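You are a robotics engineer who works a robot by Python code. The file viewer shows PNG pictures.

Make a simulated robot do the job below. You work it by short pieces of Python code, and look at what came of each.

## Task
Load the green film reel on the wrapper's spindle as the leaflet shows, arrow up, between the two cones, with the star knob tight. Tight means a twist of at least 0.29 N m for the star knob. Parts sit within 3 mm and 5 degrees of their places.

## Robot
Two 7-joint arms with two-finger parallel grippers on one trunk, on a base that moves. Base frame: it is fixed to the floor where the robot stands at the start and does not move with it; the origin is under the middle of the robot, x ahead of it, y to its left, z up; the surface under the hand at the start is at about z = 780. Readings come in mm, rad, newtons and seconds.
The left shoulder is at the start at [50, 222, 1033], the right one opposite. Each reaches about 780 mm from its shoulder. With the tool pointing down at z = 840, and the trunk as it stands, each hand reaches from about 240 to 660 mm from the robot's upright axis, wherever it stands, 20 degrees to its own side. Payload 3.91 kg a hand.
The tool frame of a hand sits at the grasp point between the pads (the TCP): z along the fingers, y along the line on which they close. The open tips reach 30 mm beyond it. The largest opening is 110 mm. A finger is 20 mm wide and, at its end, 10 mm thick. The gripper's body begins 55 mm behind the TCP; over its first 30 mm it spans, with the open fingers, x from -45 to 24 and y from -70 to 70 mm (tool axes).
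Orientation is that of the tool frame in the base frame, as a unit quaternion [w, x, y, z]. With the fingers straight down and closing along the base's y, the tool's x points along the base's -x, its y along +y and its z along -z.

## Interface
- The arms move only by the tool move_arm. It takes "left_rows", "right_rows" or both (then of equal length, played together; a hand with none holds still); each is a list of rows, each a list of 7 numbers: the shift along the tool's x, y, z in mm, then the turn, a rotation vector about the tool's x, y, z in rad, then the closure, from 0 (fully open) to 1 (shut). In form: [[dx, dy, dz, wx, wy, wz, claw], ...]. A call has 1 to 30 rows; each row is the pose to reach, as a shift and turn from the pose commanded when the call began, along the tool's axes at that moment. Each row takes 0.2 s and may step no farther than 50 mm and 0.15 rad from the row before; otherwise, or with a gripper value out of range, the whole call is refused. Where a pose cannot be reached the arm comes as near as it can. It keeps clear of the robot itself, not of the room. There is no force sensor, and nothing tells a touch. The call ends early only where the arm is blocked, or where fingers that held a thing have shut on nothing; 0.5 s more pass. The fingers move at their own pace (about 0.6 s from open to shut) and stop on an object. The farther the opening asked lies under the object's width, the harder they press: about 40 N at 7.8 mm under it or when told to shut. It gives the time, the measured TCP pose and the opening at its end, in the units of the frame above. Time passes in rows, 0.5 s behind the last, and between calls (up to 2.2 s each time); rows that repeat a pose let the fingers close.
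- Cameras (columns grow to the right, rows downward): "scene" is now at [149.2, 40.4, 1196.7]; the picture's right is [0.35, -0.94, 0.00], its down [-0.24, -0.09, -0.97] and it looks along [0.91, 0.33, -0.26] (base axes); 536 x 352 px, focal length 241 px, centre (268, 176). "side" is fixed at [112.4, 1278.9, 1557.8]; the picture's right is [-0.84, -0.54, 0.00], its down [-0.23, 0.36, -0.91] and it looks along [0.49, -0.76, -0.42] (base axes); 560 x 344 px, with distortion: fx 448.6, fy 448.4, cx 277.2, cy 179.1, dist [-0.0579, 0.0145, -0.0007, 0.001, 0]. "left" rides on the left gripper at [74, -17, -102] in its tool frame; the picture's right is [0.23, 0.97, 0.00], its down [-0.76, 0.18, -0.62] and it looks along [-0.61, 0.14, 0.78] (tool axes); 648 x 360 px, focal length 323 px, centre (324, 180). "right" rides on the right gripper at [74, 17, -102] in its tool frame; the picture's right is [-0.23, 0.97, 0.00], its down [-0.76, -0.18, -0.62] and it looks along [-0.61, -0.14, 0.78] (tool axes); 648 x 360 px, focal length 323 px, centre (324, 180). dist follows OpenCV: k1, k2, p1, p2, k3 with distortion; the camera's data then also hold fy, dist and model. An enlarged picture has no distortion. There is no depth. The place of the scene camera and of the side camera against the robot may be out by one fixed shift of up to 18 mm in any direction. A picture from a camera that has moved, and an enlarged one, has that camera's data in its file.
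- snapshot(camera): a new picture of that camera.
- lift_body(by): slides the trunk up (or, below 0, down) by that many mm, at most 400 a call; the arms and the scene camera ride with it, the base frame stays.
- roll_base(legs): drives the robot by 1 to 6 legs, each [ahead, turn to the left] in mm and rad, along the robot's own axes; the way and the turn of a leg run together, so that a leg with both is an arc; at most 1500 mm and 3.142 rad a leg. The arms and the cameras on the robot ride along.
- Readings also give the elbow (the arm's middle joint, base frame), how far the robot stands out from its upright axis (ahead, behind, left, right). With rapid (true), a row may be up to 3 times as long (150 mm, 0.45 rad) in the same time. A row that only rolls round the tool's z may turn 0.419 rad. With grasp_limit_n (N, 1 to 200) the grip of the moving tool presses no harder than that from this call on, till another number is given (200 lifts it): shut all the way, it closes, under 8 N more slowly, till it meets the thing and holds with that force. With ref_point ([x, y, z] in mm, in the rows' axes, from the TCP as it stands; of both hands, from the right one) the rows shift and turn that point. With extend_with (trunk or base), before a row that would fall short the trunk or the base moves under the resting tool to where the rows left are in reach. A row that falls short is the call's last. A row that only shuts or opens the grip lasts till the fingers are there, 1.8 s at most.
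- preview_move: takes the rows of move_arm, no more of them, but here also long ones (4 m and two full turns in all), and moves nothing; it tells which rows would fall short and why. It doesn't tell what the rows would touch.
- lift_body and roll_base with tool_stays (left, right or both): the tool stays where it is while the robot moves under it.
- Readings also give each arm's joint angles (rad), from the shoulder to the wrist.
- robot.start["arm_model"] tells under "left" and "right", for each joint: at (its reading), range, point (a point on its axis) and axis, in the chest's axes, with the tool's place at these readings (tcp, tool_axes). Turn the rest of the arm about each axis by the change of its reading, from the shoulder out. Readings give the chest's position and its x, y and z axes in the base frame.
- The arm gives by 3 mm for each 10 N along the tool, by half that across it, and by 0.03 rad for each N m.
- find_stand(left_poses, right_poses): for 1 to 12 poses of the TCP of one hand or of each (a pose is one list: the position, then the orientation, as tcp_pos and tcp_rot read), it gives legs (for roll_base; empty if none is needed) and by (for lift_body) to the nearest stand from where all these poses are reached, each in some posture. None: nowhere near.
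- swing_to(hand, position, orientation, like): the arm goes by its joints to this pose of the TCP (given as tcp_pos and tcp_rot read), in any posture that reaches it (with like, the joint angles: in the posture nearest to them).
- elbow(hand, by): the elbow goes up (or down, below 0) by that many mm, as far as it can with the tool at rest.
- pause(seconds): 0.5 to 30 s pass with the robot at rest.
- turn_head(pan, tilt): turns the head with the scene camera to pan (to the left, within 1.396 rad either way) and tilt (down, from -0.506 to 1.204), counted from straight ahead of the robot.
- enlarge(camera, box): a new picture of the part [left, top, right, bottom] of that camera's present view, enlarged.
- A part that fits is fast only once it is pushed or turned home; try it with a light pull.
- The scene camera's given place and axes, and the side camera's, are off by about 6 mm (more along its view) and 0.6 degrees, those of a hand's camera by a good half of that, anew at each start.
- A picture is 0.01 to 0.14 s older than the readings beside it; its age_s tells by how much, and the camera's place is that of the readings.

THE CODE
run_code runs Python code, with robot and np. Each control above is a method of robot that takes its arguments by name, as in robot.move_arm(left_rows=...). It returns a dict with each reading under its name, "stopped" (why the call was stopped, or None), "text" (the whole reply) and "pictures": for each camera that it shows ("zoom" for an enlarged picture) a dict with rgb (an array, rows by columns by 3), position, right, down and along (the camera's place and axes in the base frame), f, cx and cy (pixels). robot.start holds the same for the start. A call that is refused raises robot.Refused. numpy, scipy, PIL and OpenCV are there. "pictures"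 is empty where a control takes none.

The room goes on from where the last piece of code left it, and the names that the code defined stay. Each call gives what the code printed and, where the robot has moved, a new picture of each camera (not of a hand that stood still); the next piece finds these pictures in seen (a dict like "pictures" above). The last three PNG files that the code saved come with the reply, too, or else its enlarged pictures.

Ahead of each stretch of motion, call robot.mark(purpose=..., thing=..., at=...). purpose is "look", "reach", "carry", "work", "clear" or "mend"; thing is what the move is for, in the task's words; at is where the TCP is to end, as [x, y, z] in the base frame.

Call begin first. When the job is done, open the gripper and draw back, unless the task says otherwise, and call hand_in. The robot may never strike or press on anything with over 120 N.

Request:
begin()

```text
The code runs in /workdir/runs/start0.
clock: 0.0
left_tcp_pos: [382.2, 279.2, 1219.9]
left_tcp_rot: [0.001, 0.0, 1.0, -0.001]
left_finger_gap: 109.8
left_joint angles: [-0.328, 2.56, 0.819, 1.21, 2.429, -2.011, 0.431]
left_elbow: [145.6, 375.1, 1269.3]
right_tcp_pos: [461.4, -63.0, 1176.3]
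right_tcp_rot: [0.001, 0.001, 1.0, 0.001]
right_finger_gap: 109.9
right_joint angles: [2.316, 0.105, -1.728, 0.822, -0.951, 2.011, -2.342]
right_elbow: [271.0, -231.7, 1234.4]
trunk travel left (down, up): [-275.0, 207.0]
robot x, y, heading: [-2.4, -2.0, 0.001]
stands out: [509.0, 293.0, 446.0, 302.0]
chest position: [-0.7, -0.5, 1033.2]
chest axes: [[1.0, 0.0, 0.0], [0.0, 1.0, 0.0], [0.0, 0.0, 1.0]]
head pan, tilt: [0.354, 0.26]
at 0 s; pictures: scene, right, left, side
```

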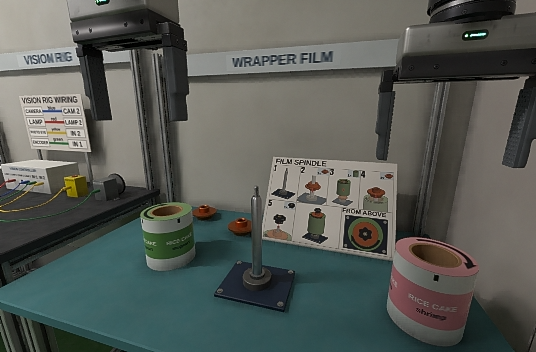

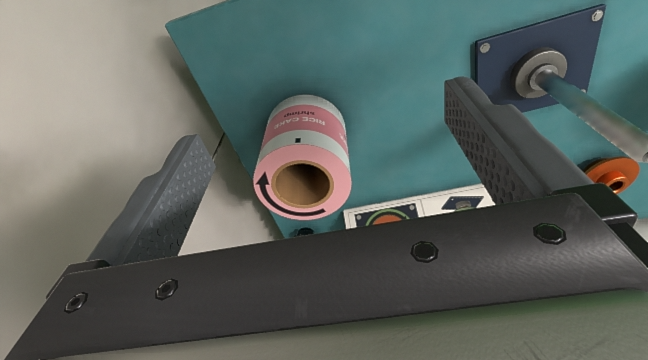

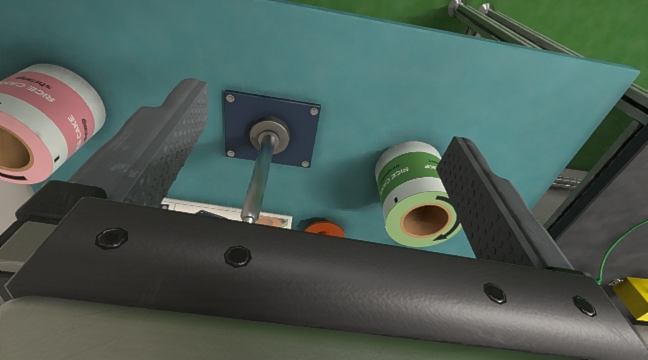

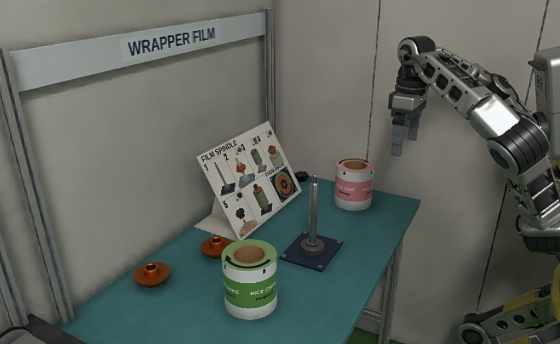

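```python
from PIL import Image
def sv(p,name):
    Image.fromarray(p['rgb']).save(name)
r=robot.enlarge(camera="scene",box=[255,150,405,265])
print(r['text']); print(r['pictures'].keys())
z=r['pictures']['zoom']; print(z['rgb'].shape,{k:v for k,v in z.items() if k!='rgb'})
sv(z,'a.png')
r=robot.enlarge(camera="scene",box=[130,175,310,315]); sv(r['pictures']['zoom'],'b.png')
r=robot.enlarge(camera="side",box=[120,140,390,330]); sv(r['pictures']['zoom'],'c.png')
print(robot.start.keys())
print(robot.start['arm_model'])
```

```text
3.06 times; it has an f, cx and cy of its own
dict_keys(['zoom'])
(352, 536, 3) {'position': array([ 149.2,   40.4, 1196.7]), 'right': array([ 0.3467, -0.938 ,  0.    ]), 'down': array([-0.2418, -0.0894, -0.9662]), 'along': array([ 0.9063,  0.3349, -0.2578]), 'f': 737.1, 'cx': 78.2, 'cy': 79.6, 'age_s': 0.019}
dict_keys(['stopped', 'text', 'clock', 'left_tcp_pos', 'left_tcp_rot', 'left_finger_gap', 'left_joint angles', 'left_elbow', 'right_tcp_pos', 'right_tcp_rot', 'right_finger_gap', 'right_joint angles', 'right_elbow', 'trunk travel left (down, up)', 'robot x, y, heading', 'stands out', 'chest position', 'chest axes', 'head pan, tilt', 'pictures', 'arm_model'])
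{'left': {'at': [-0.32795, 2.55987, 0.81926, 1.20986, 2.42863, -2.0101, 0.43075], 'range': [[-1.15192, 2.96706], [-0.40143, 2.56563], [-2.56563, 2.56563], [0.03491, 2.51327], [-2.86234, 2.86234], [-2.00713, 2.00713], [-3.00197, 3.00197]], 'point': [[50.0, 157.8, 0.0], [50.0, 222.2, 0.0], [74.0, 271.3, 70.6], [145.6, 373.5, 238.6], [220.8, 353.4, 291.8], [381.5, 279.5, 375.9], [381.8, 279.4, 320.9]], 'axis': [[0.0, -1.0, 0.0], [0.9467, 0.0, -0.3221], [-0.2692, -0.5494, -0.791], [0.5709, 0.5705, -0.5905], [-0.8207, 0.3771, -0.4291], [-0.4174, -0.9087, -0.0004], [-0.004, 0.0014, 1.0]], 'slides': [False, False, False, False, False, False, False], 'tcp': [382.3, 279.2, 185.9], 'tool_axes': [[-1.0, -0.0002, -0.004], [-0.0002, 1.0, -0.0014], [0.004, -0.0014, -1.0]]}, 'right': {'at': [2.31605, 0.10524, -1.72823, 0.82222, -0.95208, 2.00992, -2.34293], 'range': [[-1.15192, 2.96706], [-0.40143, 2.56563], [-2.56563, 2.56563], [0.03491, 2.51327], [-2.86234, 2.86234], [-2.00713, 2.00713], [-3.00197, 3.00197]], 'point': [[50.0, -157.8, 0.0], [50.0, -222.2, 0.0], [115.3, -231.6, 60.2], [271.2, -233.9, 199.8], [337.5, -189.1, 249.6], [461.2, -62.2, 333.0], [461.2, -62.1, 278.0]], 'axis': [[0.0, -1.0, 0.0], [0.6782, 0.0, -0.7349], [0.7308, -0.1051, 0.6744], [-0.6577, 0.1558, 0.737], [0.6312, 0.648, 0.4262], [-0.7164, 0.6977, 0.0002], [0.0007, 0.001, -1.0]], 'slides': [False, False, False, False, False, False, False], 'tcp': [461.3, -62.0, 143.0], 'tool_axes': [[-1.0, 0.0, -0.0007], [0.0, 1.0, 0.001], [0.0007, 0.001, -1.0]]}}
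at 0 s; pictures: a.png, b.png, c.png
```

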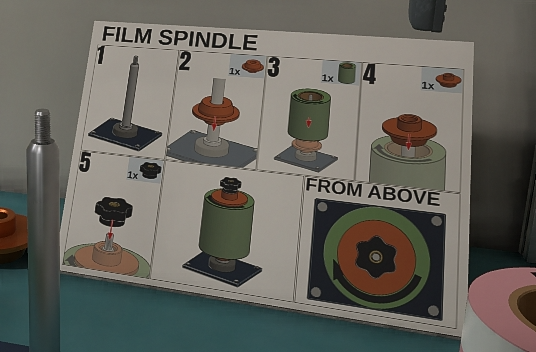

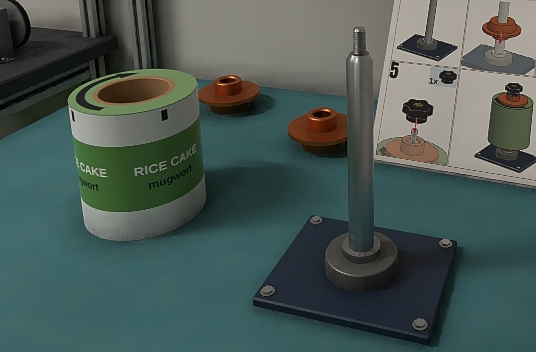

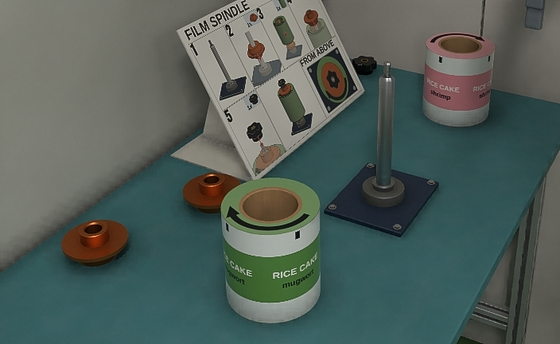

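```python
def zoom(cam,box,name,scale=2):
    r=robot.enlarge(camera=cam,box=box); z=r['pictures']['zoom']
    im=Image.fromarray(z['rgb']); im=im.resize((im.width*scale,im.height*scale),Image.BICUBIC); im.save(name)
    return z
z=zoom("scene",[298,164,334,206],'a.png')
z=zoom("scene",[356,168,396,212],'b.png')
z=zoom("scene",[187,198,257,240],'c.png')
```

```text
at 0 s; pictures: a.png, b.png, c.png
```

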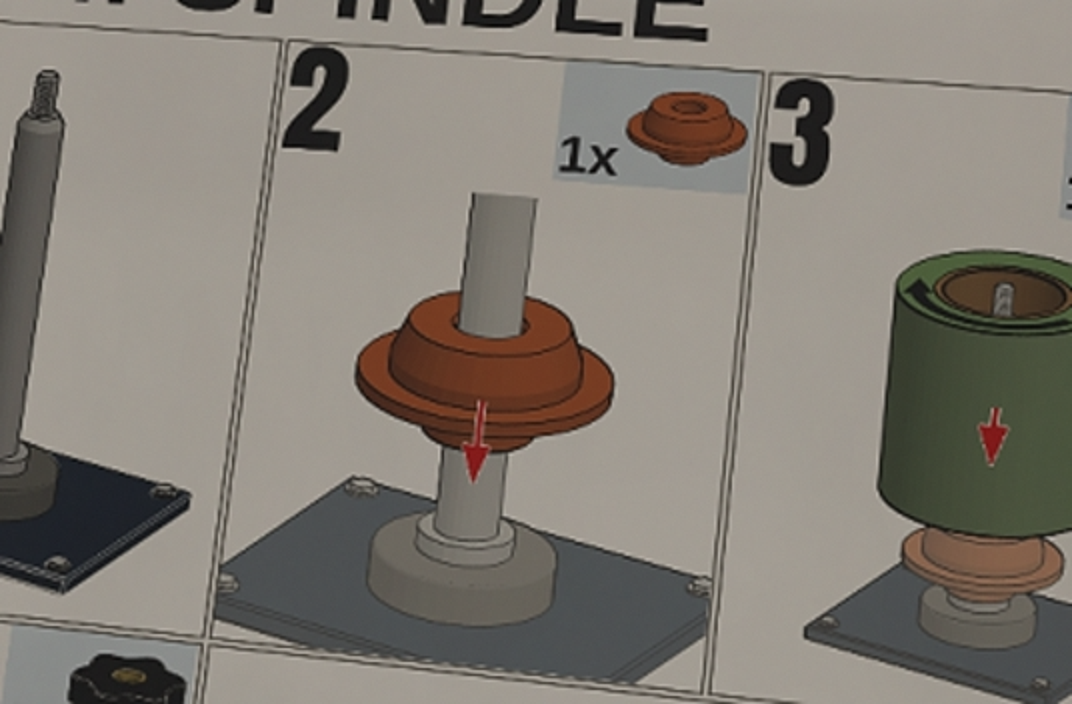

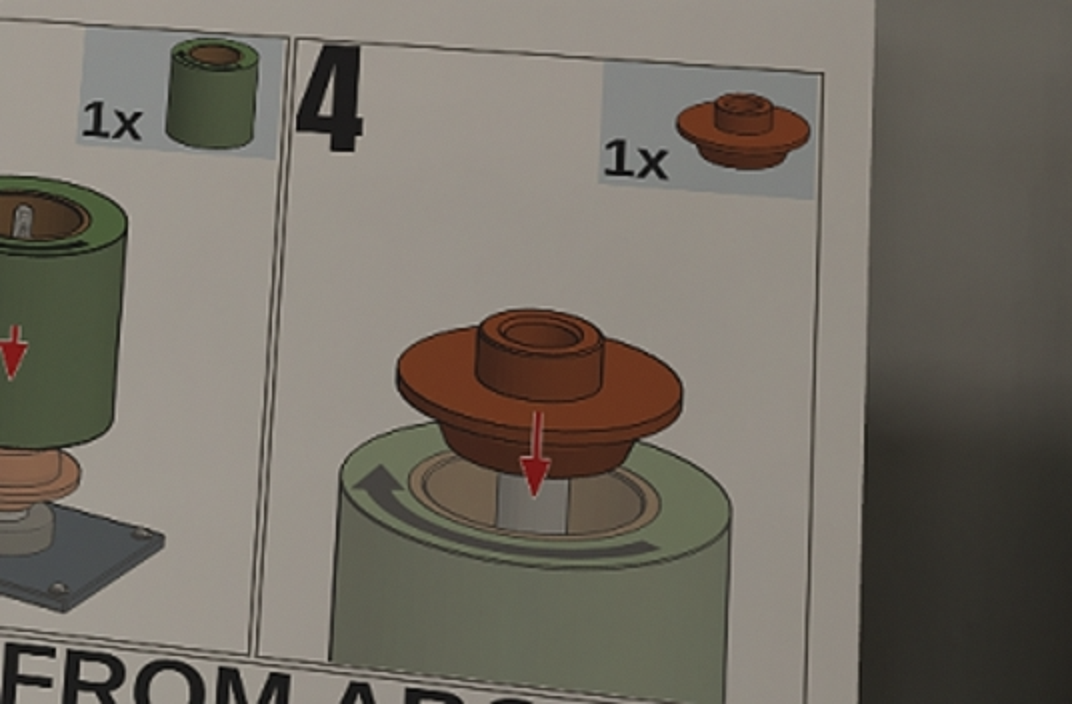

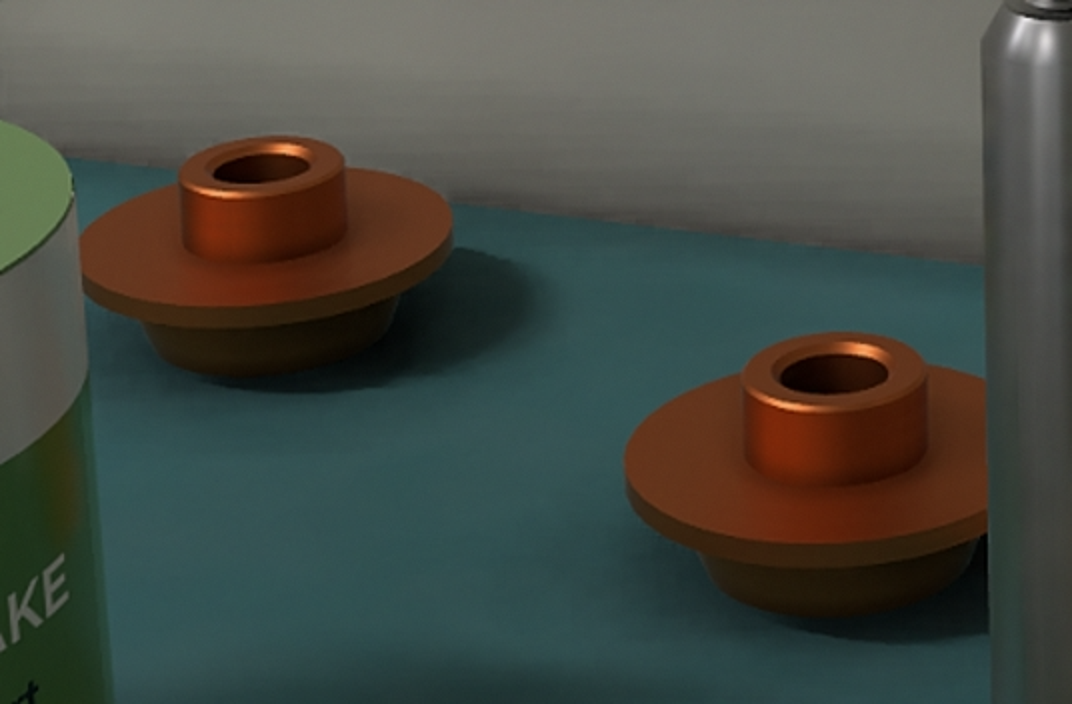

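```python
z=zoom("scene",[262,195,342,250],'a.png')
z=zoom("scene",[325,200,400,258],'b.png')
z=zoom("side",[270,155,345,205],'c.png')
```

```text
at 0 s; pictures: a.png, b.png, c.png
```

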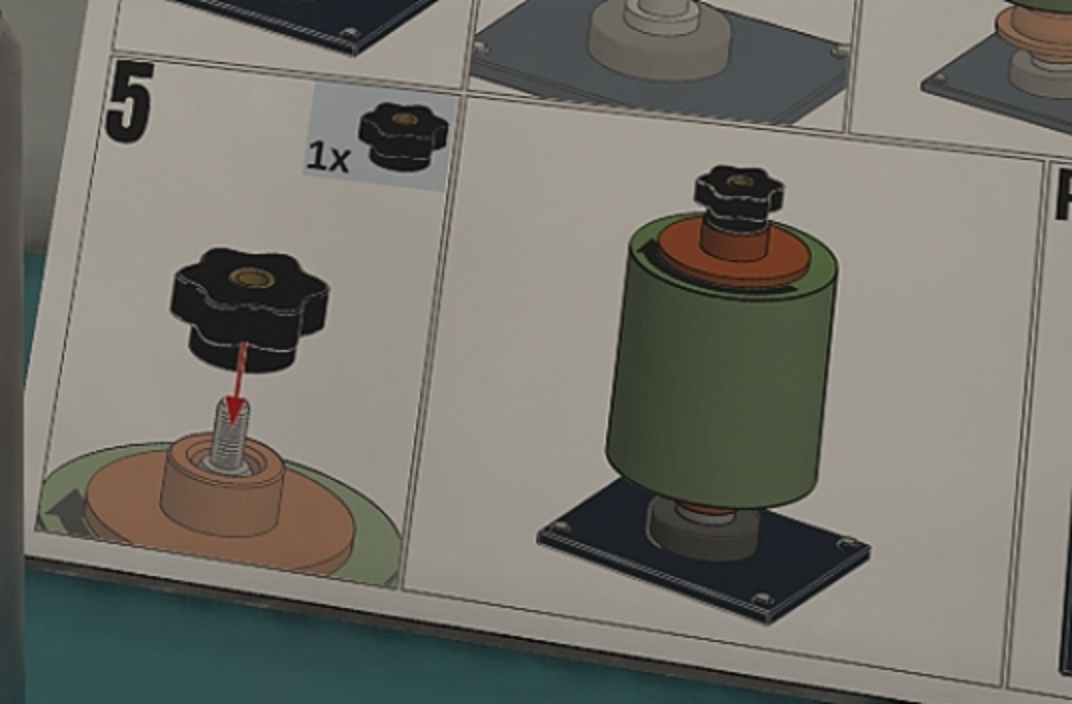

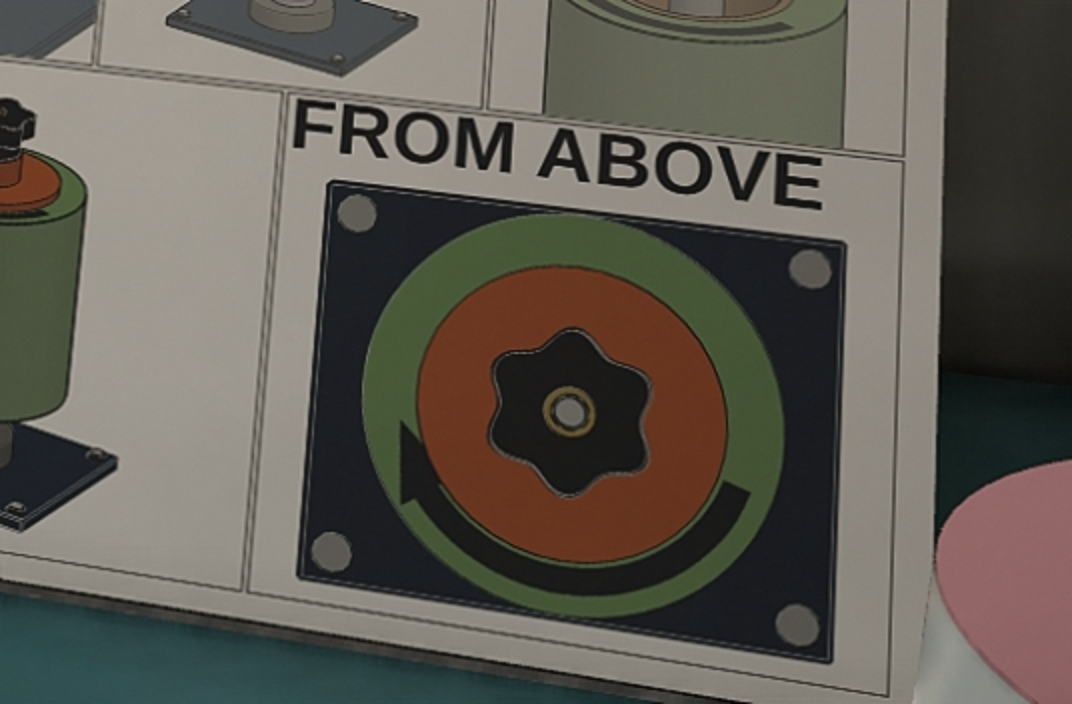

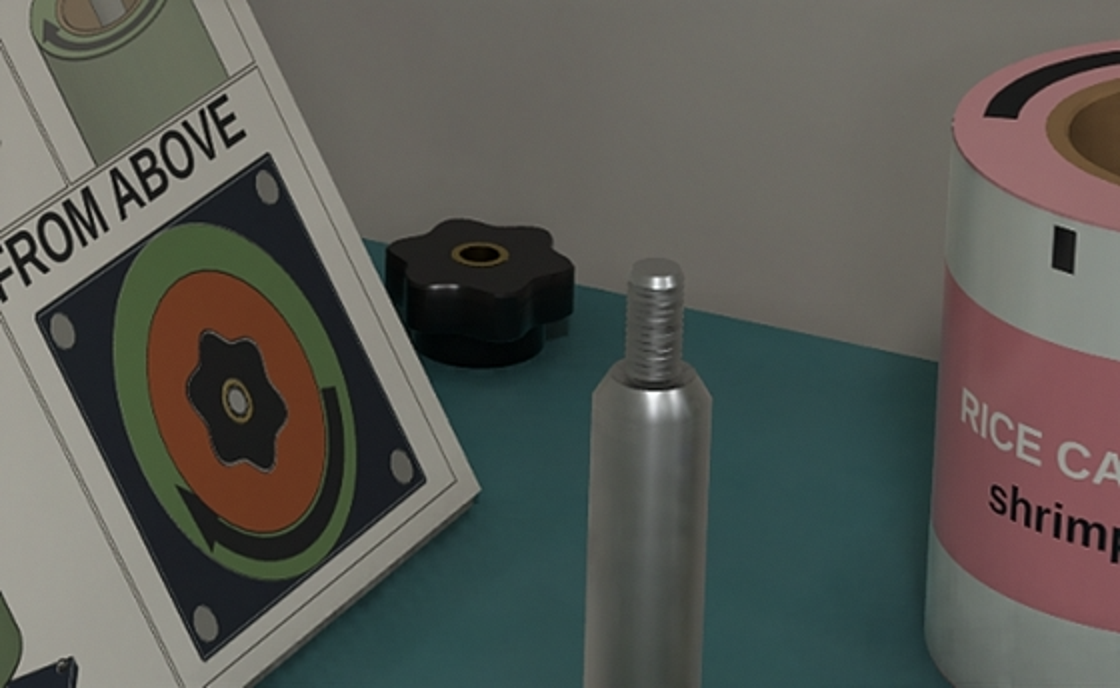

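```python
import pickle
for k,p in robot.start['pictures'].items():
    print(k,{a:b for a,b in p.items() if a!='rgb'})
Z={}
Z['sp_scene']=zoom("scene",[200,180,310,315],'a.png')
Z['sp_side']=zoom("side",[270,170,355,275],'b.png')
Z['sp_left']=zoom("left",[210,82,335,232],'c.png')
for k,p in Z.items(): print(k,{a:b for a,b in p.items() if a!='rgb'})
```

```text
scene {'position': array([ 149.2,   40.4, 1196.7]), 'right': array([ 0.3467, -0.938 ,  0.    ]), 'down': array([-0.2418, -0.0894, -0.9662]), 'along': array([ 0.9063,  0.3349, -0.2578]), 'f': 240.8, 'cx': 268.0, 'cy': 176.0, 'age_s': 0.019}
right {'position': array([ 388.2,  -45. , 1277.4]), 'right': array([0.227 , 0.9739, 0.0021]), 'down': array([ 0.7601, -0.1785,  0.6248]), 'along': array([ 0.6089, -0.1402, -0.7808]), 'f': 323.3, 'cx': 324.0, 'cy': 180.0, 'age_s': 0.041}
left {'position': array([ 307.9,  262.4, 1320.2]), 'right': array([-0.2285,  0.9735, -0.0018]), 'down': array([0.7593, 0.1793, 0.6256]), 'along': array([ 0.6093,  0.1416, -0.7801]), 'f': 323.3, 'cx': 324.0, 'cy': 180.0, 'age_s': 0.045}
side {'position': array([ 112.4, 1278.9, 1557.8]), 'right': array([-0.8429, -0.5381,  0.    ]), 'down': array([-0.2279,  0.357 , -0.9059]), 'along': array([ 0.4875, -0.7636, -0.4235]), 'f': 448.6, 'cx': 277.2, 'cy': 179.1, 'fy': 448.4, 'dist': array([-0.0579,  0.0145, -0.0007,  0.001 ,  0.    ]), 'model': 'radial', 'age_s': 0.032}
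sp_scene {'position': array([ 149.2,   40.4, 1196.7]), 'right': array([ 0.3467, -0.938 ,  0.    ]), 'down': array([-0.2418, -0.0894, -0.9662]), 'along': array([ 0.9063,  0.3349, -0.2578]), 'f': 627.9, 'cx': 301.9, 'cy': -10.4, 'age_s': 0.019}
sp_side {'position': array([ 112.4, 1278.9, 1557.8]), 'right': array([-0.8429, -0.5381,  0.    ]), 'down': array([-0.2279,  0.357 , -0.9059]), 'along': array([ 0.4875, -0.7636, -0.4235]), 'f': 1461.3, 'cx': 164.6, 'cy': 29.6, 'age_s': 0.032}
sp_left {'position': array([ 307.9,  262.4, 1320.2]), 'right': array([-0.2285,  0.9735, -0.0018]), 'down': array([0.7593, 0.1793, 0.6256]), 'along': array([ 0.6093,  0.1416, -0.7801]), 'f': 776.0, 'cx': 447.6, 'cy': 235.2, 'age_s': 0.045}
at 0 s; pictures: a.png, b.png, c.png
```

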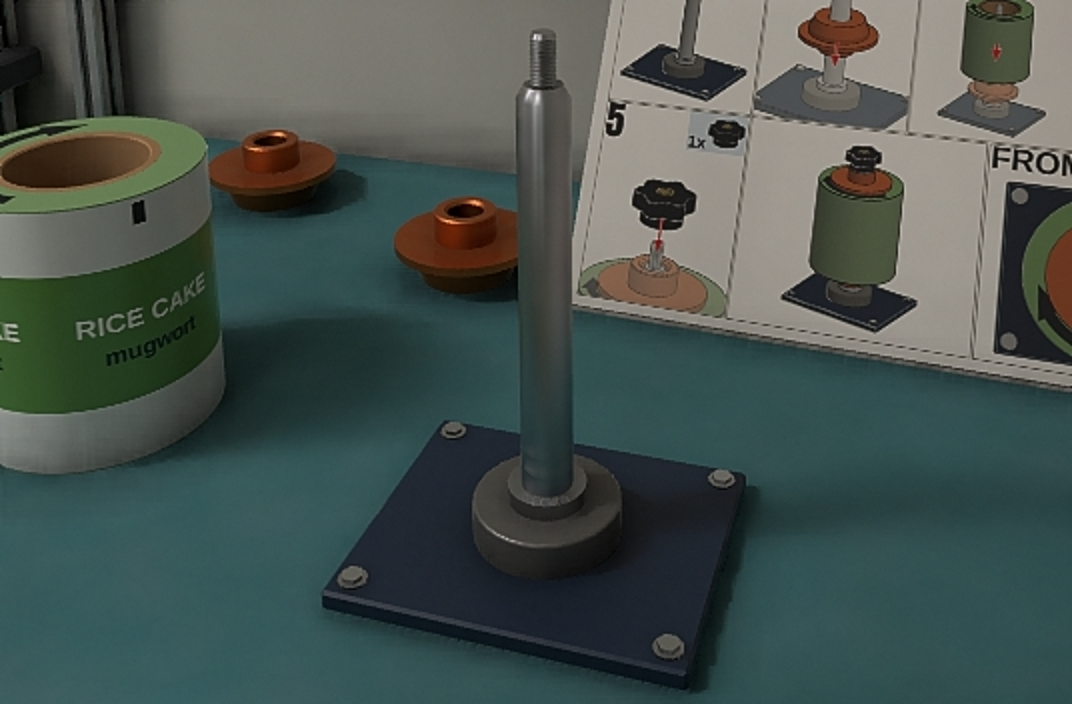

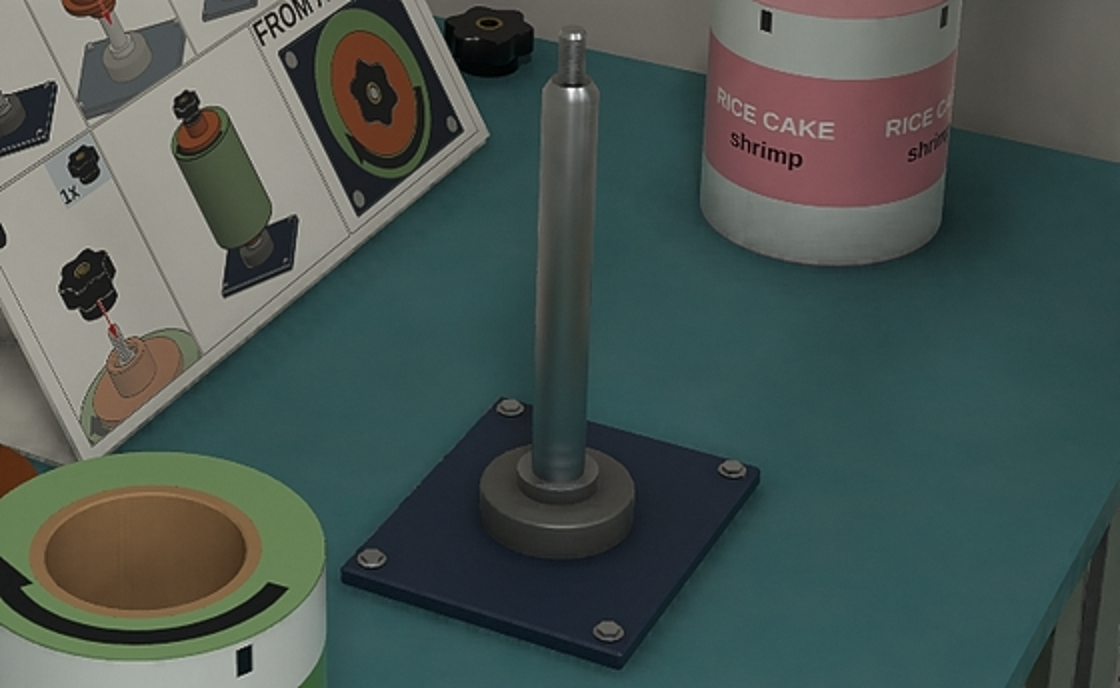

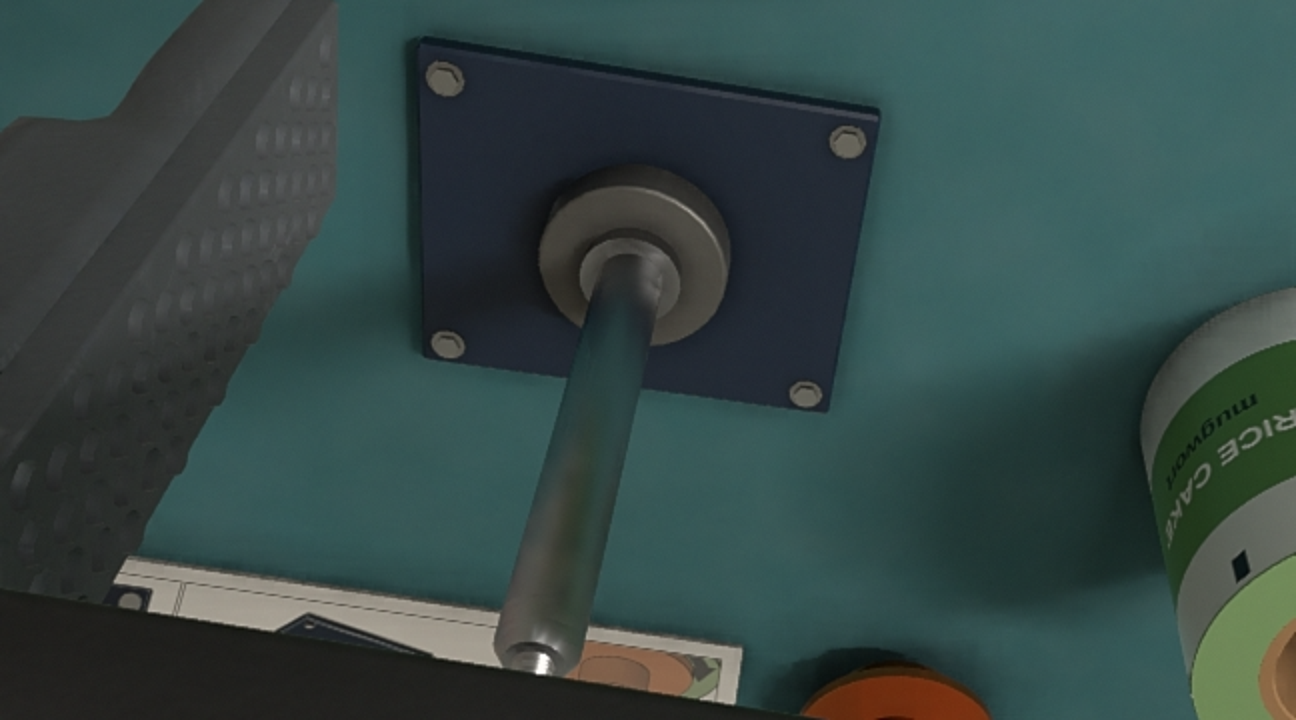

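```python
Z['sp_right']=zoom("right",[440,0,648,200],'a.png')
Z['kn_right']=zoom("right",[240,90,420,245],'b.png')
Z['co_side']=zoom("side",[125,228,290,325],'c.png')
for k,p in Z.items(): print(k,{a:b for a,b in p.items() if a in('f','cx','cy')})
```

```text
sp_scene {'f': 627.9, 'cx': 301.9, 'cy': -10.4}
sp_side {'f': 1461.3, 'cx': 164.6, 'cy': 29.6}
sp_left {'f': 776.0, 'cx': 447.6, 'cy': 235.2}
sp_right {'f': 582.0, 'cx': 64.8, 'cy': 324.0}
kn_right {'f': 751.0, 'cx': 310.1, 'cy': 209.0}
co_side {'f': 1502.1, 'cx': 517.0, 'cy': -158.1}
at 0 s; pictures: a.png, b.png, c.png
```

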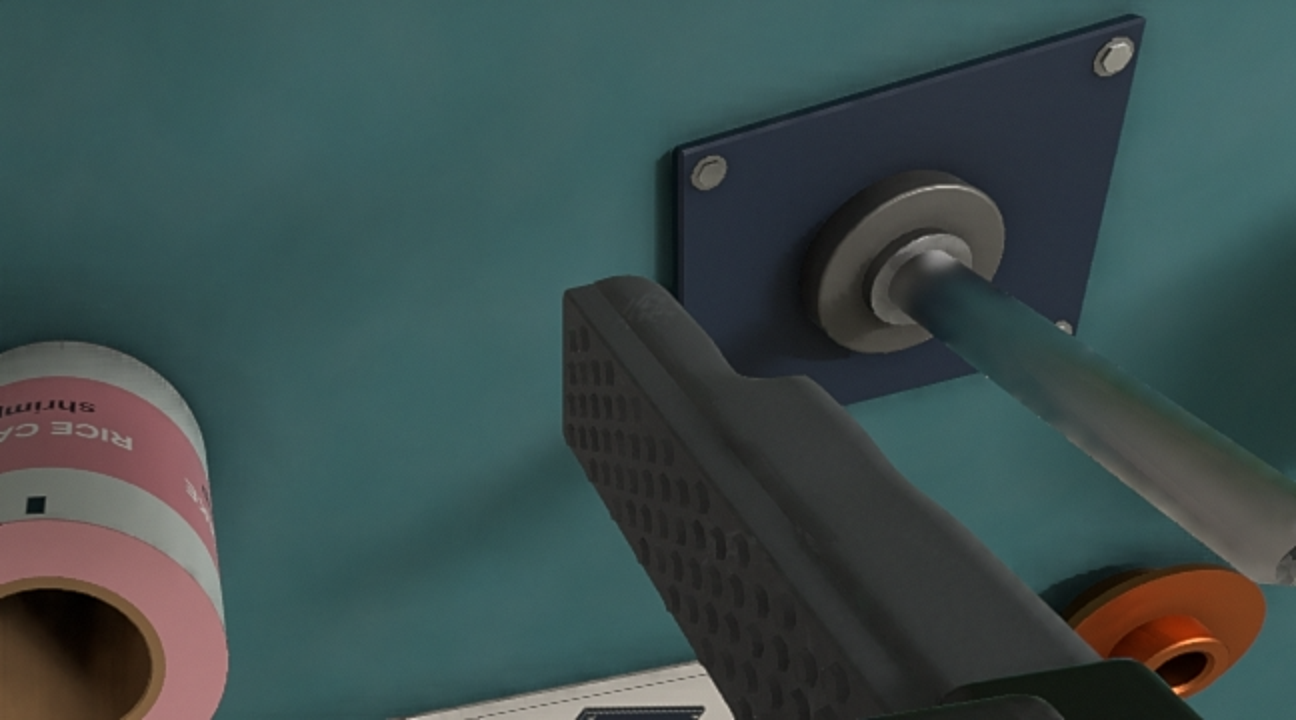

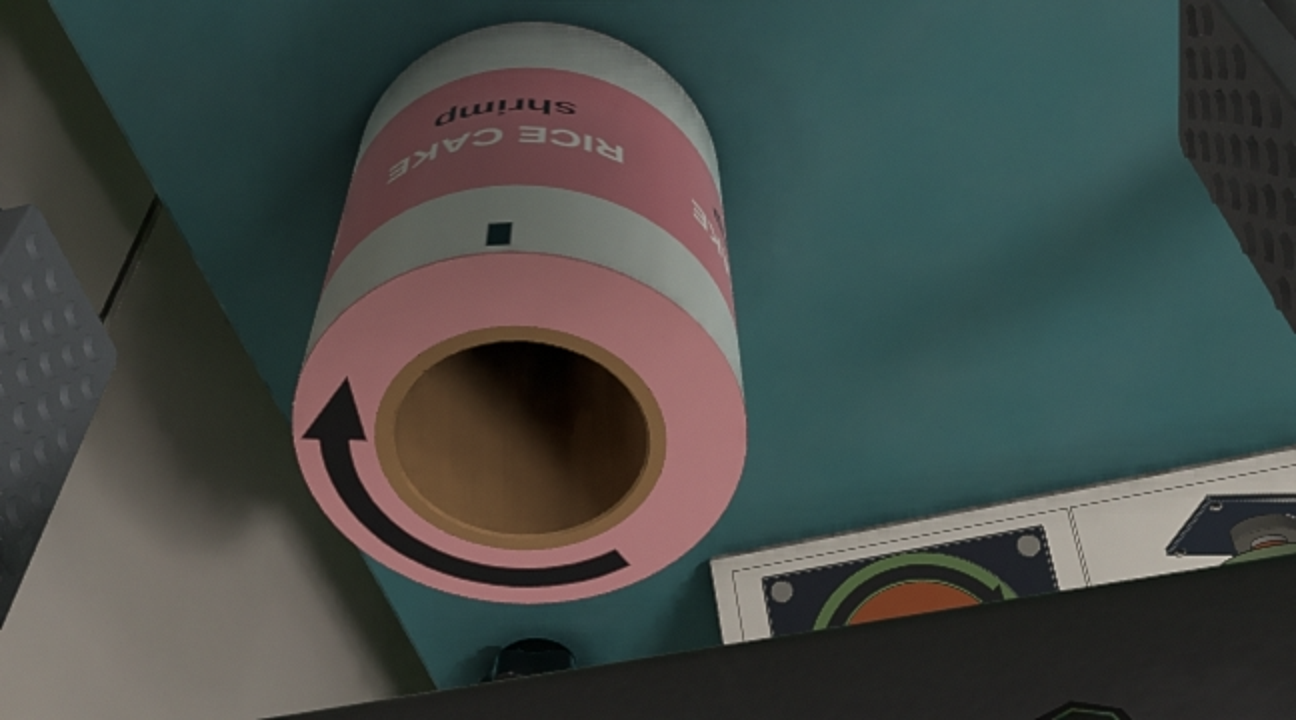

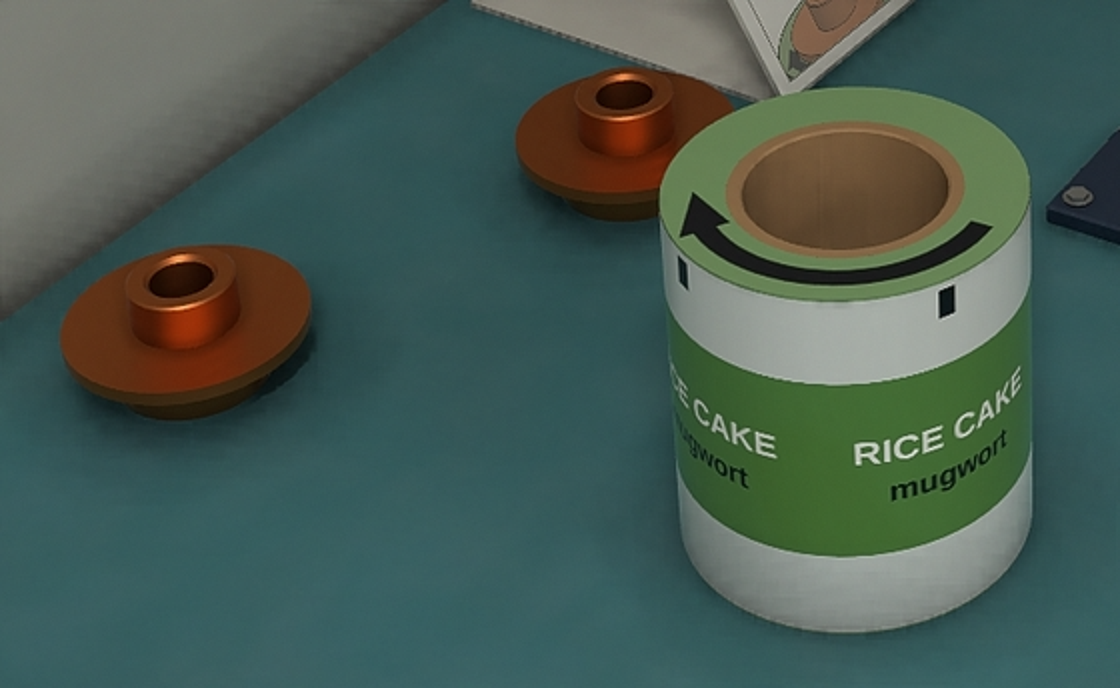

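```python
from scipy.spatial.transform import Rotation as Rot
from scipy.optimize import least_squares
np.set_printoptions(precision=2,suppress=True,linewidth=150)
def ray(p,uv,s=2):
    u,v=uv[0]/s,uv[1]/s
    d=np.array(p['along'])+np.array(p['right'])*(u-p['cx'])/p['f']+np.array(p['down'])*(v-p['cy'])/p['f']
    return np.array(p['position'],float),d/np.linalg.norm(d)
def proj(p,X,s=2):
    d=np.asarray(X,float)-p['position']
    z=d@p['along']
    return np.stack([(d@p['right'])/z*p['f']+p['cx'],(d@p['down'])/z*p['f']+p['cy']],-1)*s
def tri(obs):
    A=np.zeros((3,3));b=np.zeros(3);rs=[]
    for p,uv in obs:
        o,d=ray(p,uv);M=np.eye(3)-np.outer(d,d);A+=M;b+=M@o;rs.append((o,M))
    X=np.linalg.solve(A,b)
    return X,[round(float(np.linalg.norm(M@(X-o))),1) for o,M in rs]
def onz(p,uv,z,s=2):
    o,d=ray(p,uv,s);return o+d*(z-o[2])/d[2]
F={
'FL':[('sp_scene',(454,428)),('sp_side',(371,556)),('sp_left',(805,395))],
'FR':[('sp_scene',(721,476)),('sp_side',(510,405)),('sp_left',(447,346))],
'NL':[('sp_scene',(352,574)),('sp_side',(608,629)),('sp_left',(847,144)),('sp_right',(1116,56))],
'NR':[('sp_scene',(668,643)),('sp_side',(732,466)),('sp_left',(444,79)),('sp_right',(710,173))],
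'tip':[('sp_scene',(543,31)),('sp_side',(573,30))],
'coneA':[('sp_scene',(465,208)),('co_side',(624,92)),('sp_right',(1186,667))],
'coneB':[('sp_scene',(270,138)),('co_side',(181,276))],
'mark':[('sp_scene',(139,212))],
'mark2':[('sp_side',(245,661)),('co_side',(947,302))],
}
for k,o in F.items():
    if len(o)>1 and k!='mark2': print(k,*tri([(Z[a],uv) for a,uv in o]))
print(tri([(Z['sp_left'],(847,144)),(Z['sp_right'],(1116,56))]),tri([(Z['sp_left'],(444,79)),(Z['sp_right'],(710,173))]))
Z['re_left']=zoom("left",[290,130,480,255],'a.png')
Z['re_scene']=zoom("scene",[130,195,260,278],'b.png')
Z['pk_scene']=zoom("scene",[370,225,536,352],'c.png')
```

```text
FL [696.45 321.66 779.21] [9.5, 4.0, 8.6]
FR [706.86 171.73 779.28] [9.3, 4.3, 9.5]
NL [577.75 312.65 778.27] [10.8, 5.0, 6.7, 3.7]
NR [588.36 161.58 777.6 ] [10.6, 5.5, 7.1, 4.3]
tip [ 642.84  251.05 1031.44] [1.8, 1.8]
coneA [887.04 409.53 812.43] [8.3, 4.0, 6.1]
coneB [944.19 618.52 816.72] [5.2, 5.2]
(array([576.34, 305.67, 782.34]), [0.9, 0.9]) (array([585.58, 155.26, 782.19]), [0.2, 0.2])
at 0 s; pictures: a.png, b.png, c.png
```

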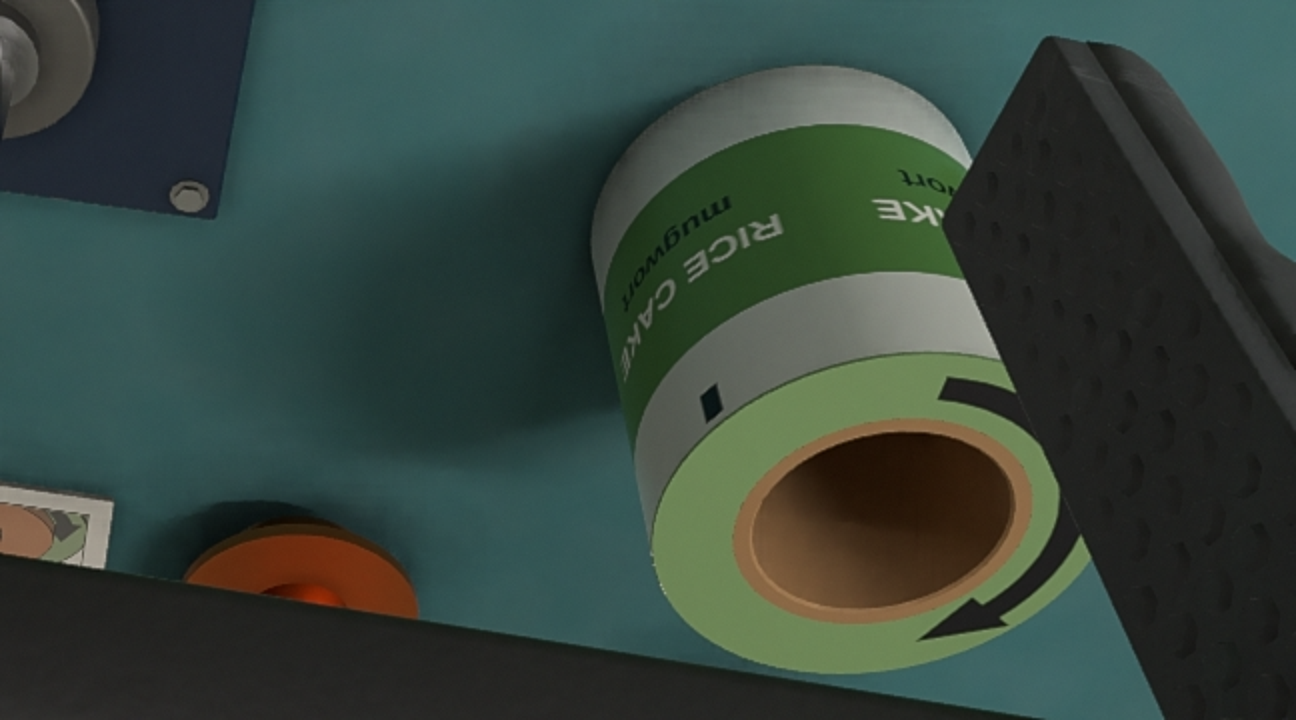

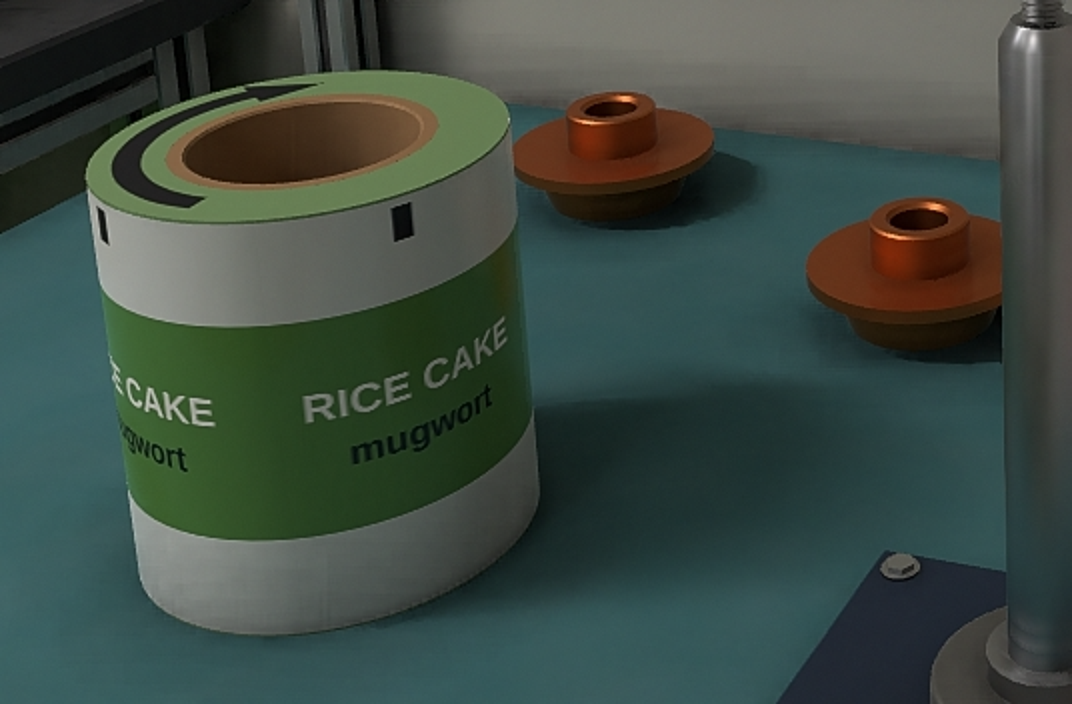

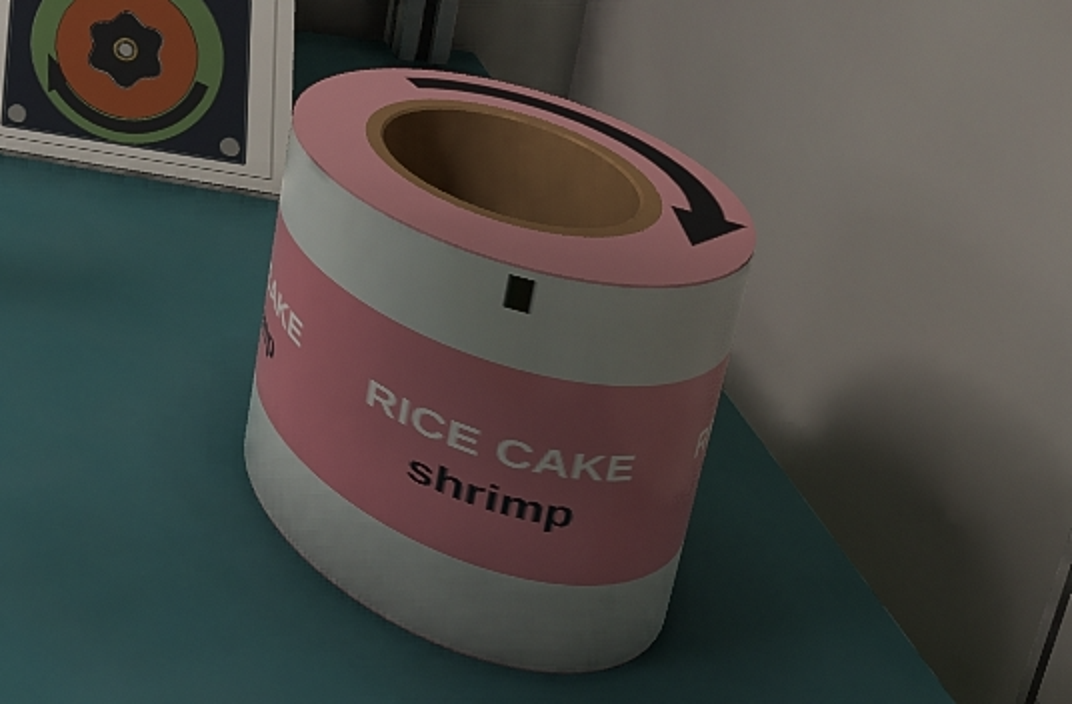

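```python
F={
'FL':[('sp_scene',(454,428)),('sp_side',(371,556)),('sp_left',(805,396))],
'FR':[('sp_scene',(721,476)),('sp_side',(510,405)),('sp_left',(447,347))],
'NL':[('sp_scene',(352,574)),('sp_side',(608,629)),('sp_left',(847,145)),('sp_right',(1117,56))],
'NR':[('sp_scene',(668,643)),('sp_side',(732,466)),('sp_left',(443,80)),('sp_right',(711,173))],
'tip':[('sp_scene',(543,31)),('sp_side',(573,30))],
'coneA':[('sp_scene',(465,208)),('co_side',(624,92)),('sp_right',(1186,667))],
'coneB':[('sp_scene',(270,138)),('co_side',(181,276))],
'gtip':[('re_left',(917,641)),('re_scene',(325,84)),('co_side',(693,191))],
'gti':[('re_left',(938,398)),('re_scene',(207,198)),('co_side',(974,222))],
'gto':[('re_left',(947,377)),('re_scene',(190,208)),('co_side',(994,227))],
'm1':[('re_left',(712,403)),('re_scene',(402,221))],
'm2':[('co_side',(947,302)),('re_scene',(103,226))],
'pm':[('kn_right',(499,234)),('pk_scene',(519,294))],
'pt':[('kn_right',(347,376)),('pk_scene',(693,246))],
'pto':[('kn_right',(630,564)),('pk_scene',(405,78))],
'pti':[('kn_right',(615,549)),('pk_scene',(417,86))],
}
Z['f_side']=zoom("side",[325,110,440,212],'a.png')
Z['fl_scene']=zoom("scene",[70,30,200,130],'b.png')
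Z['fr_scene']=zoom("scene",[370,65,536,175],'c.png')
```

```text
at 0 s; pictures: a.png, b.png, c.png
```

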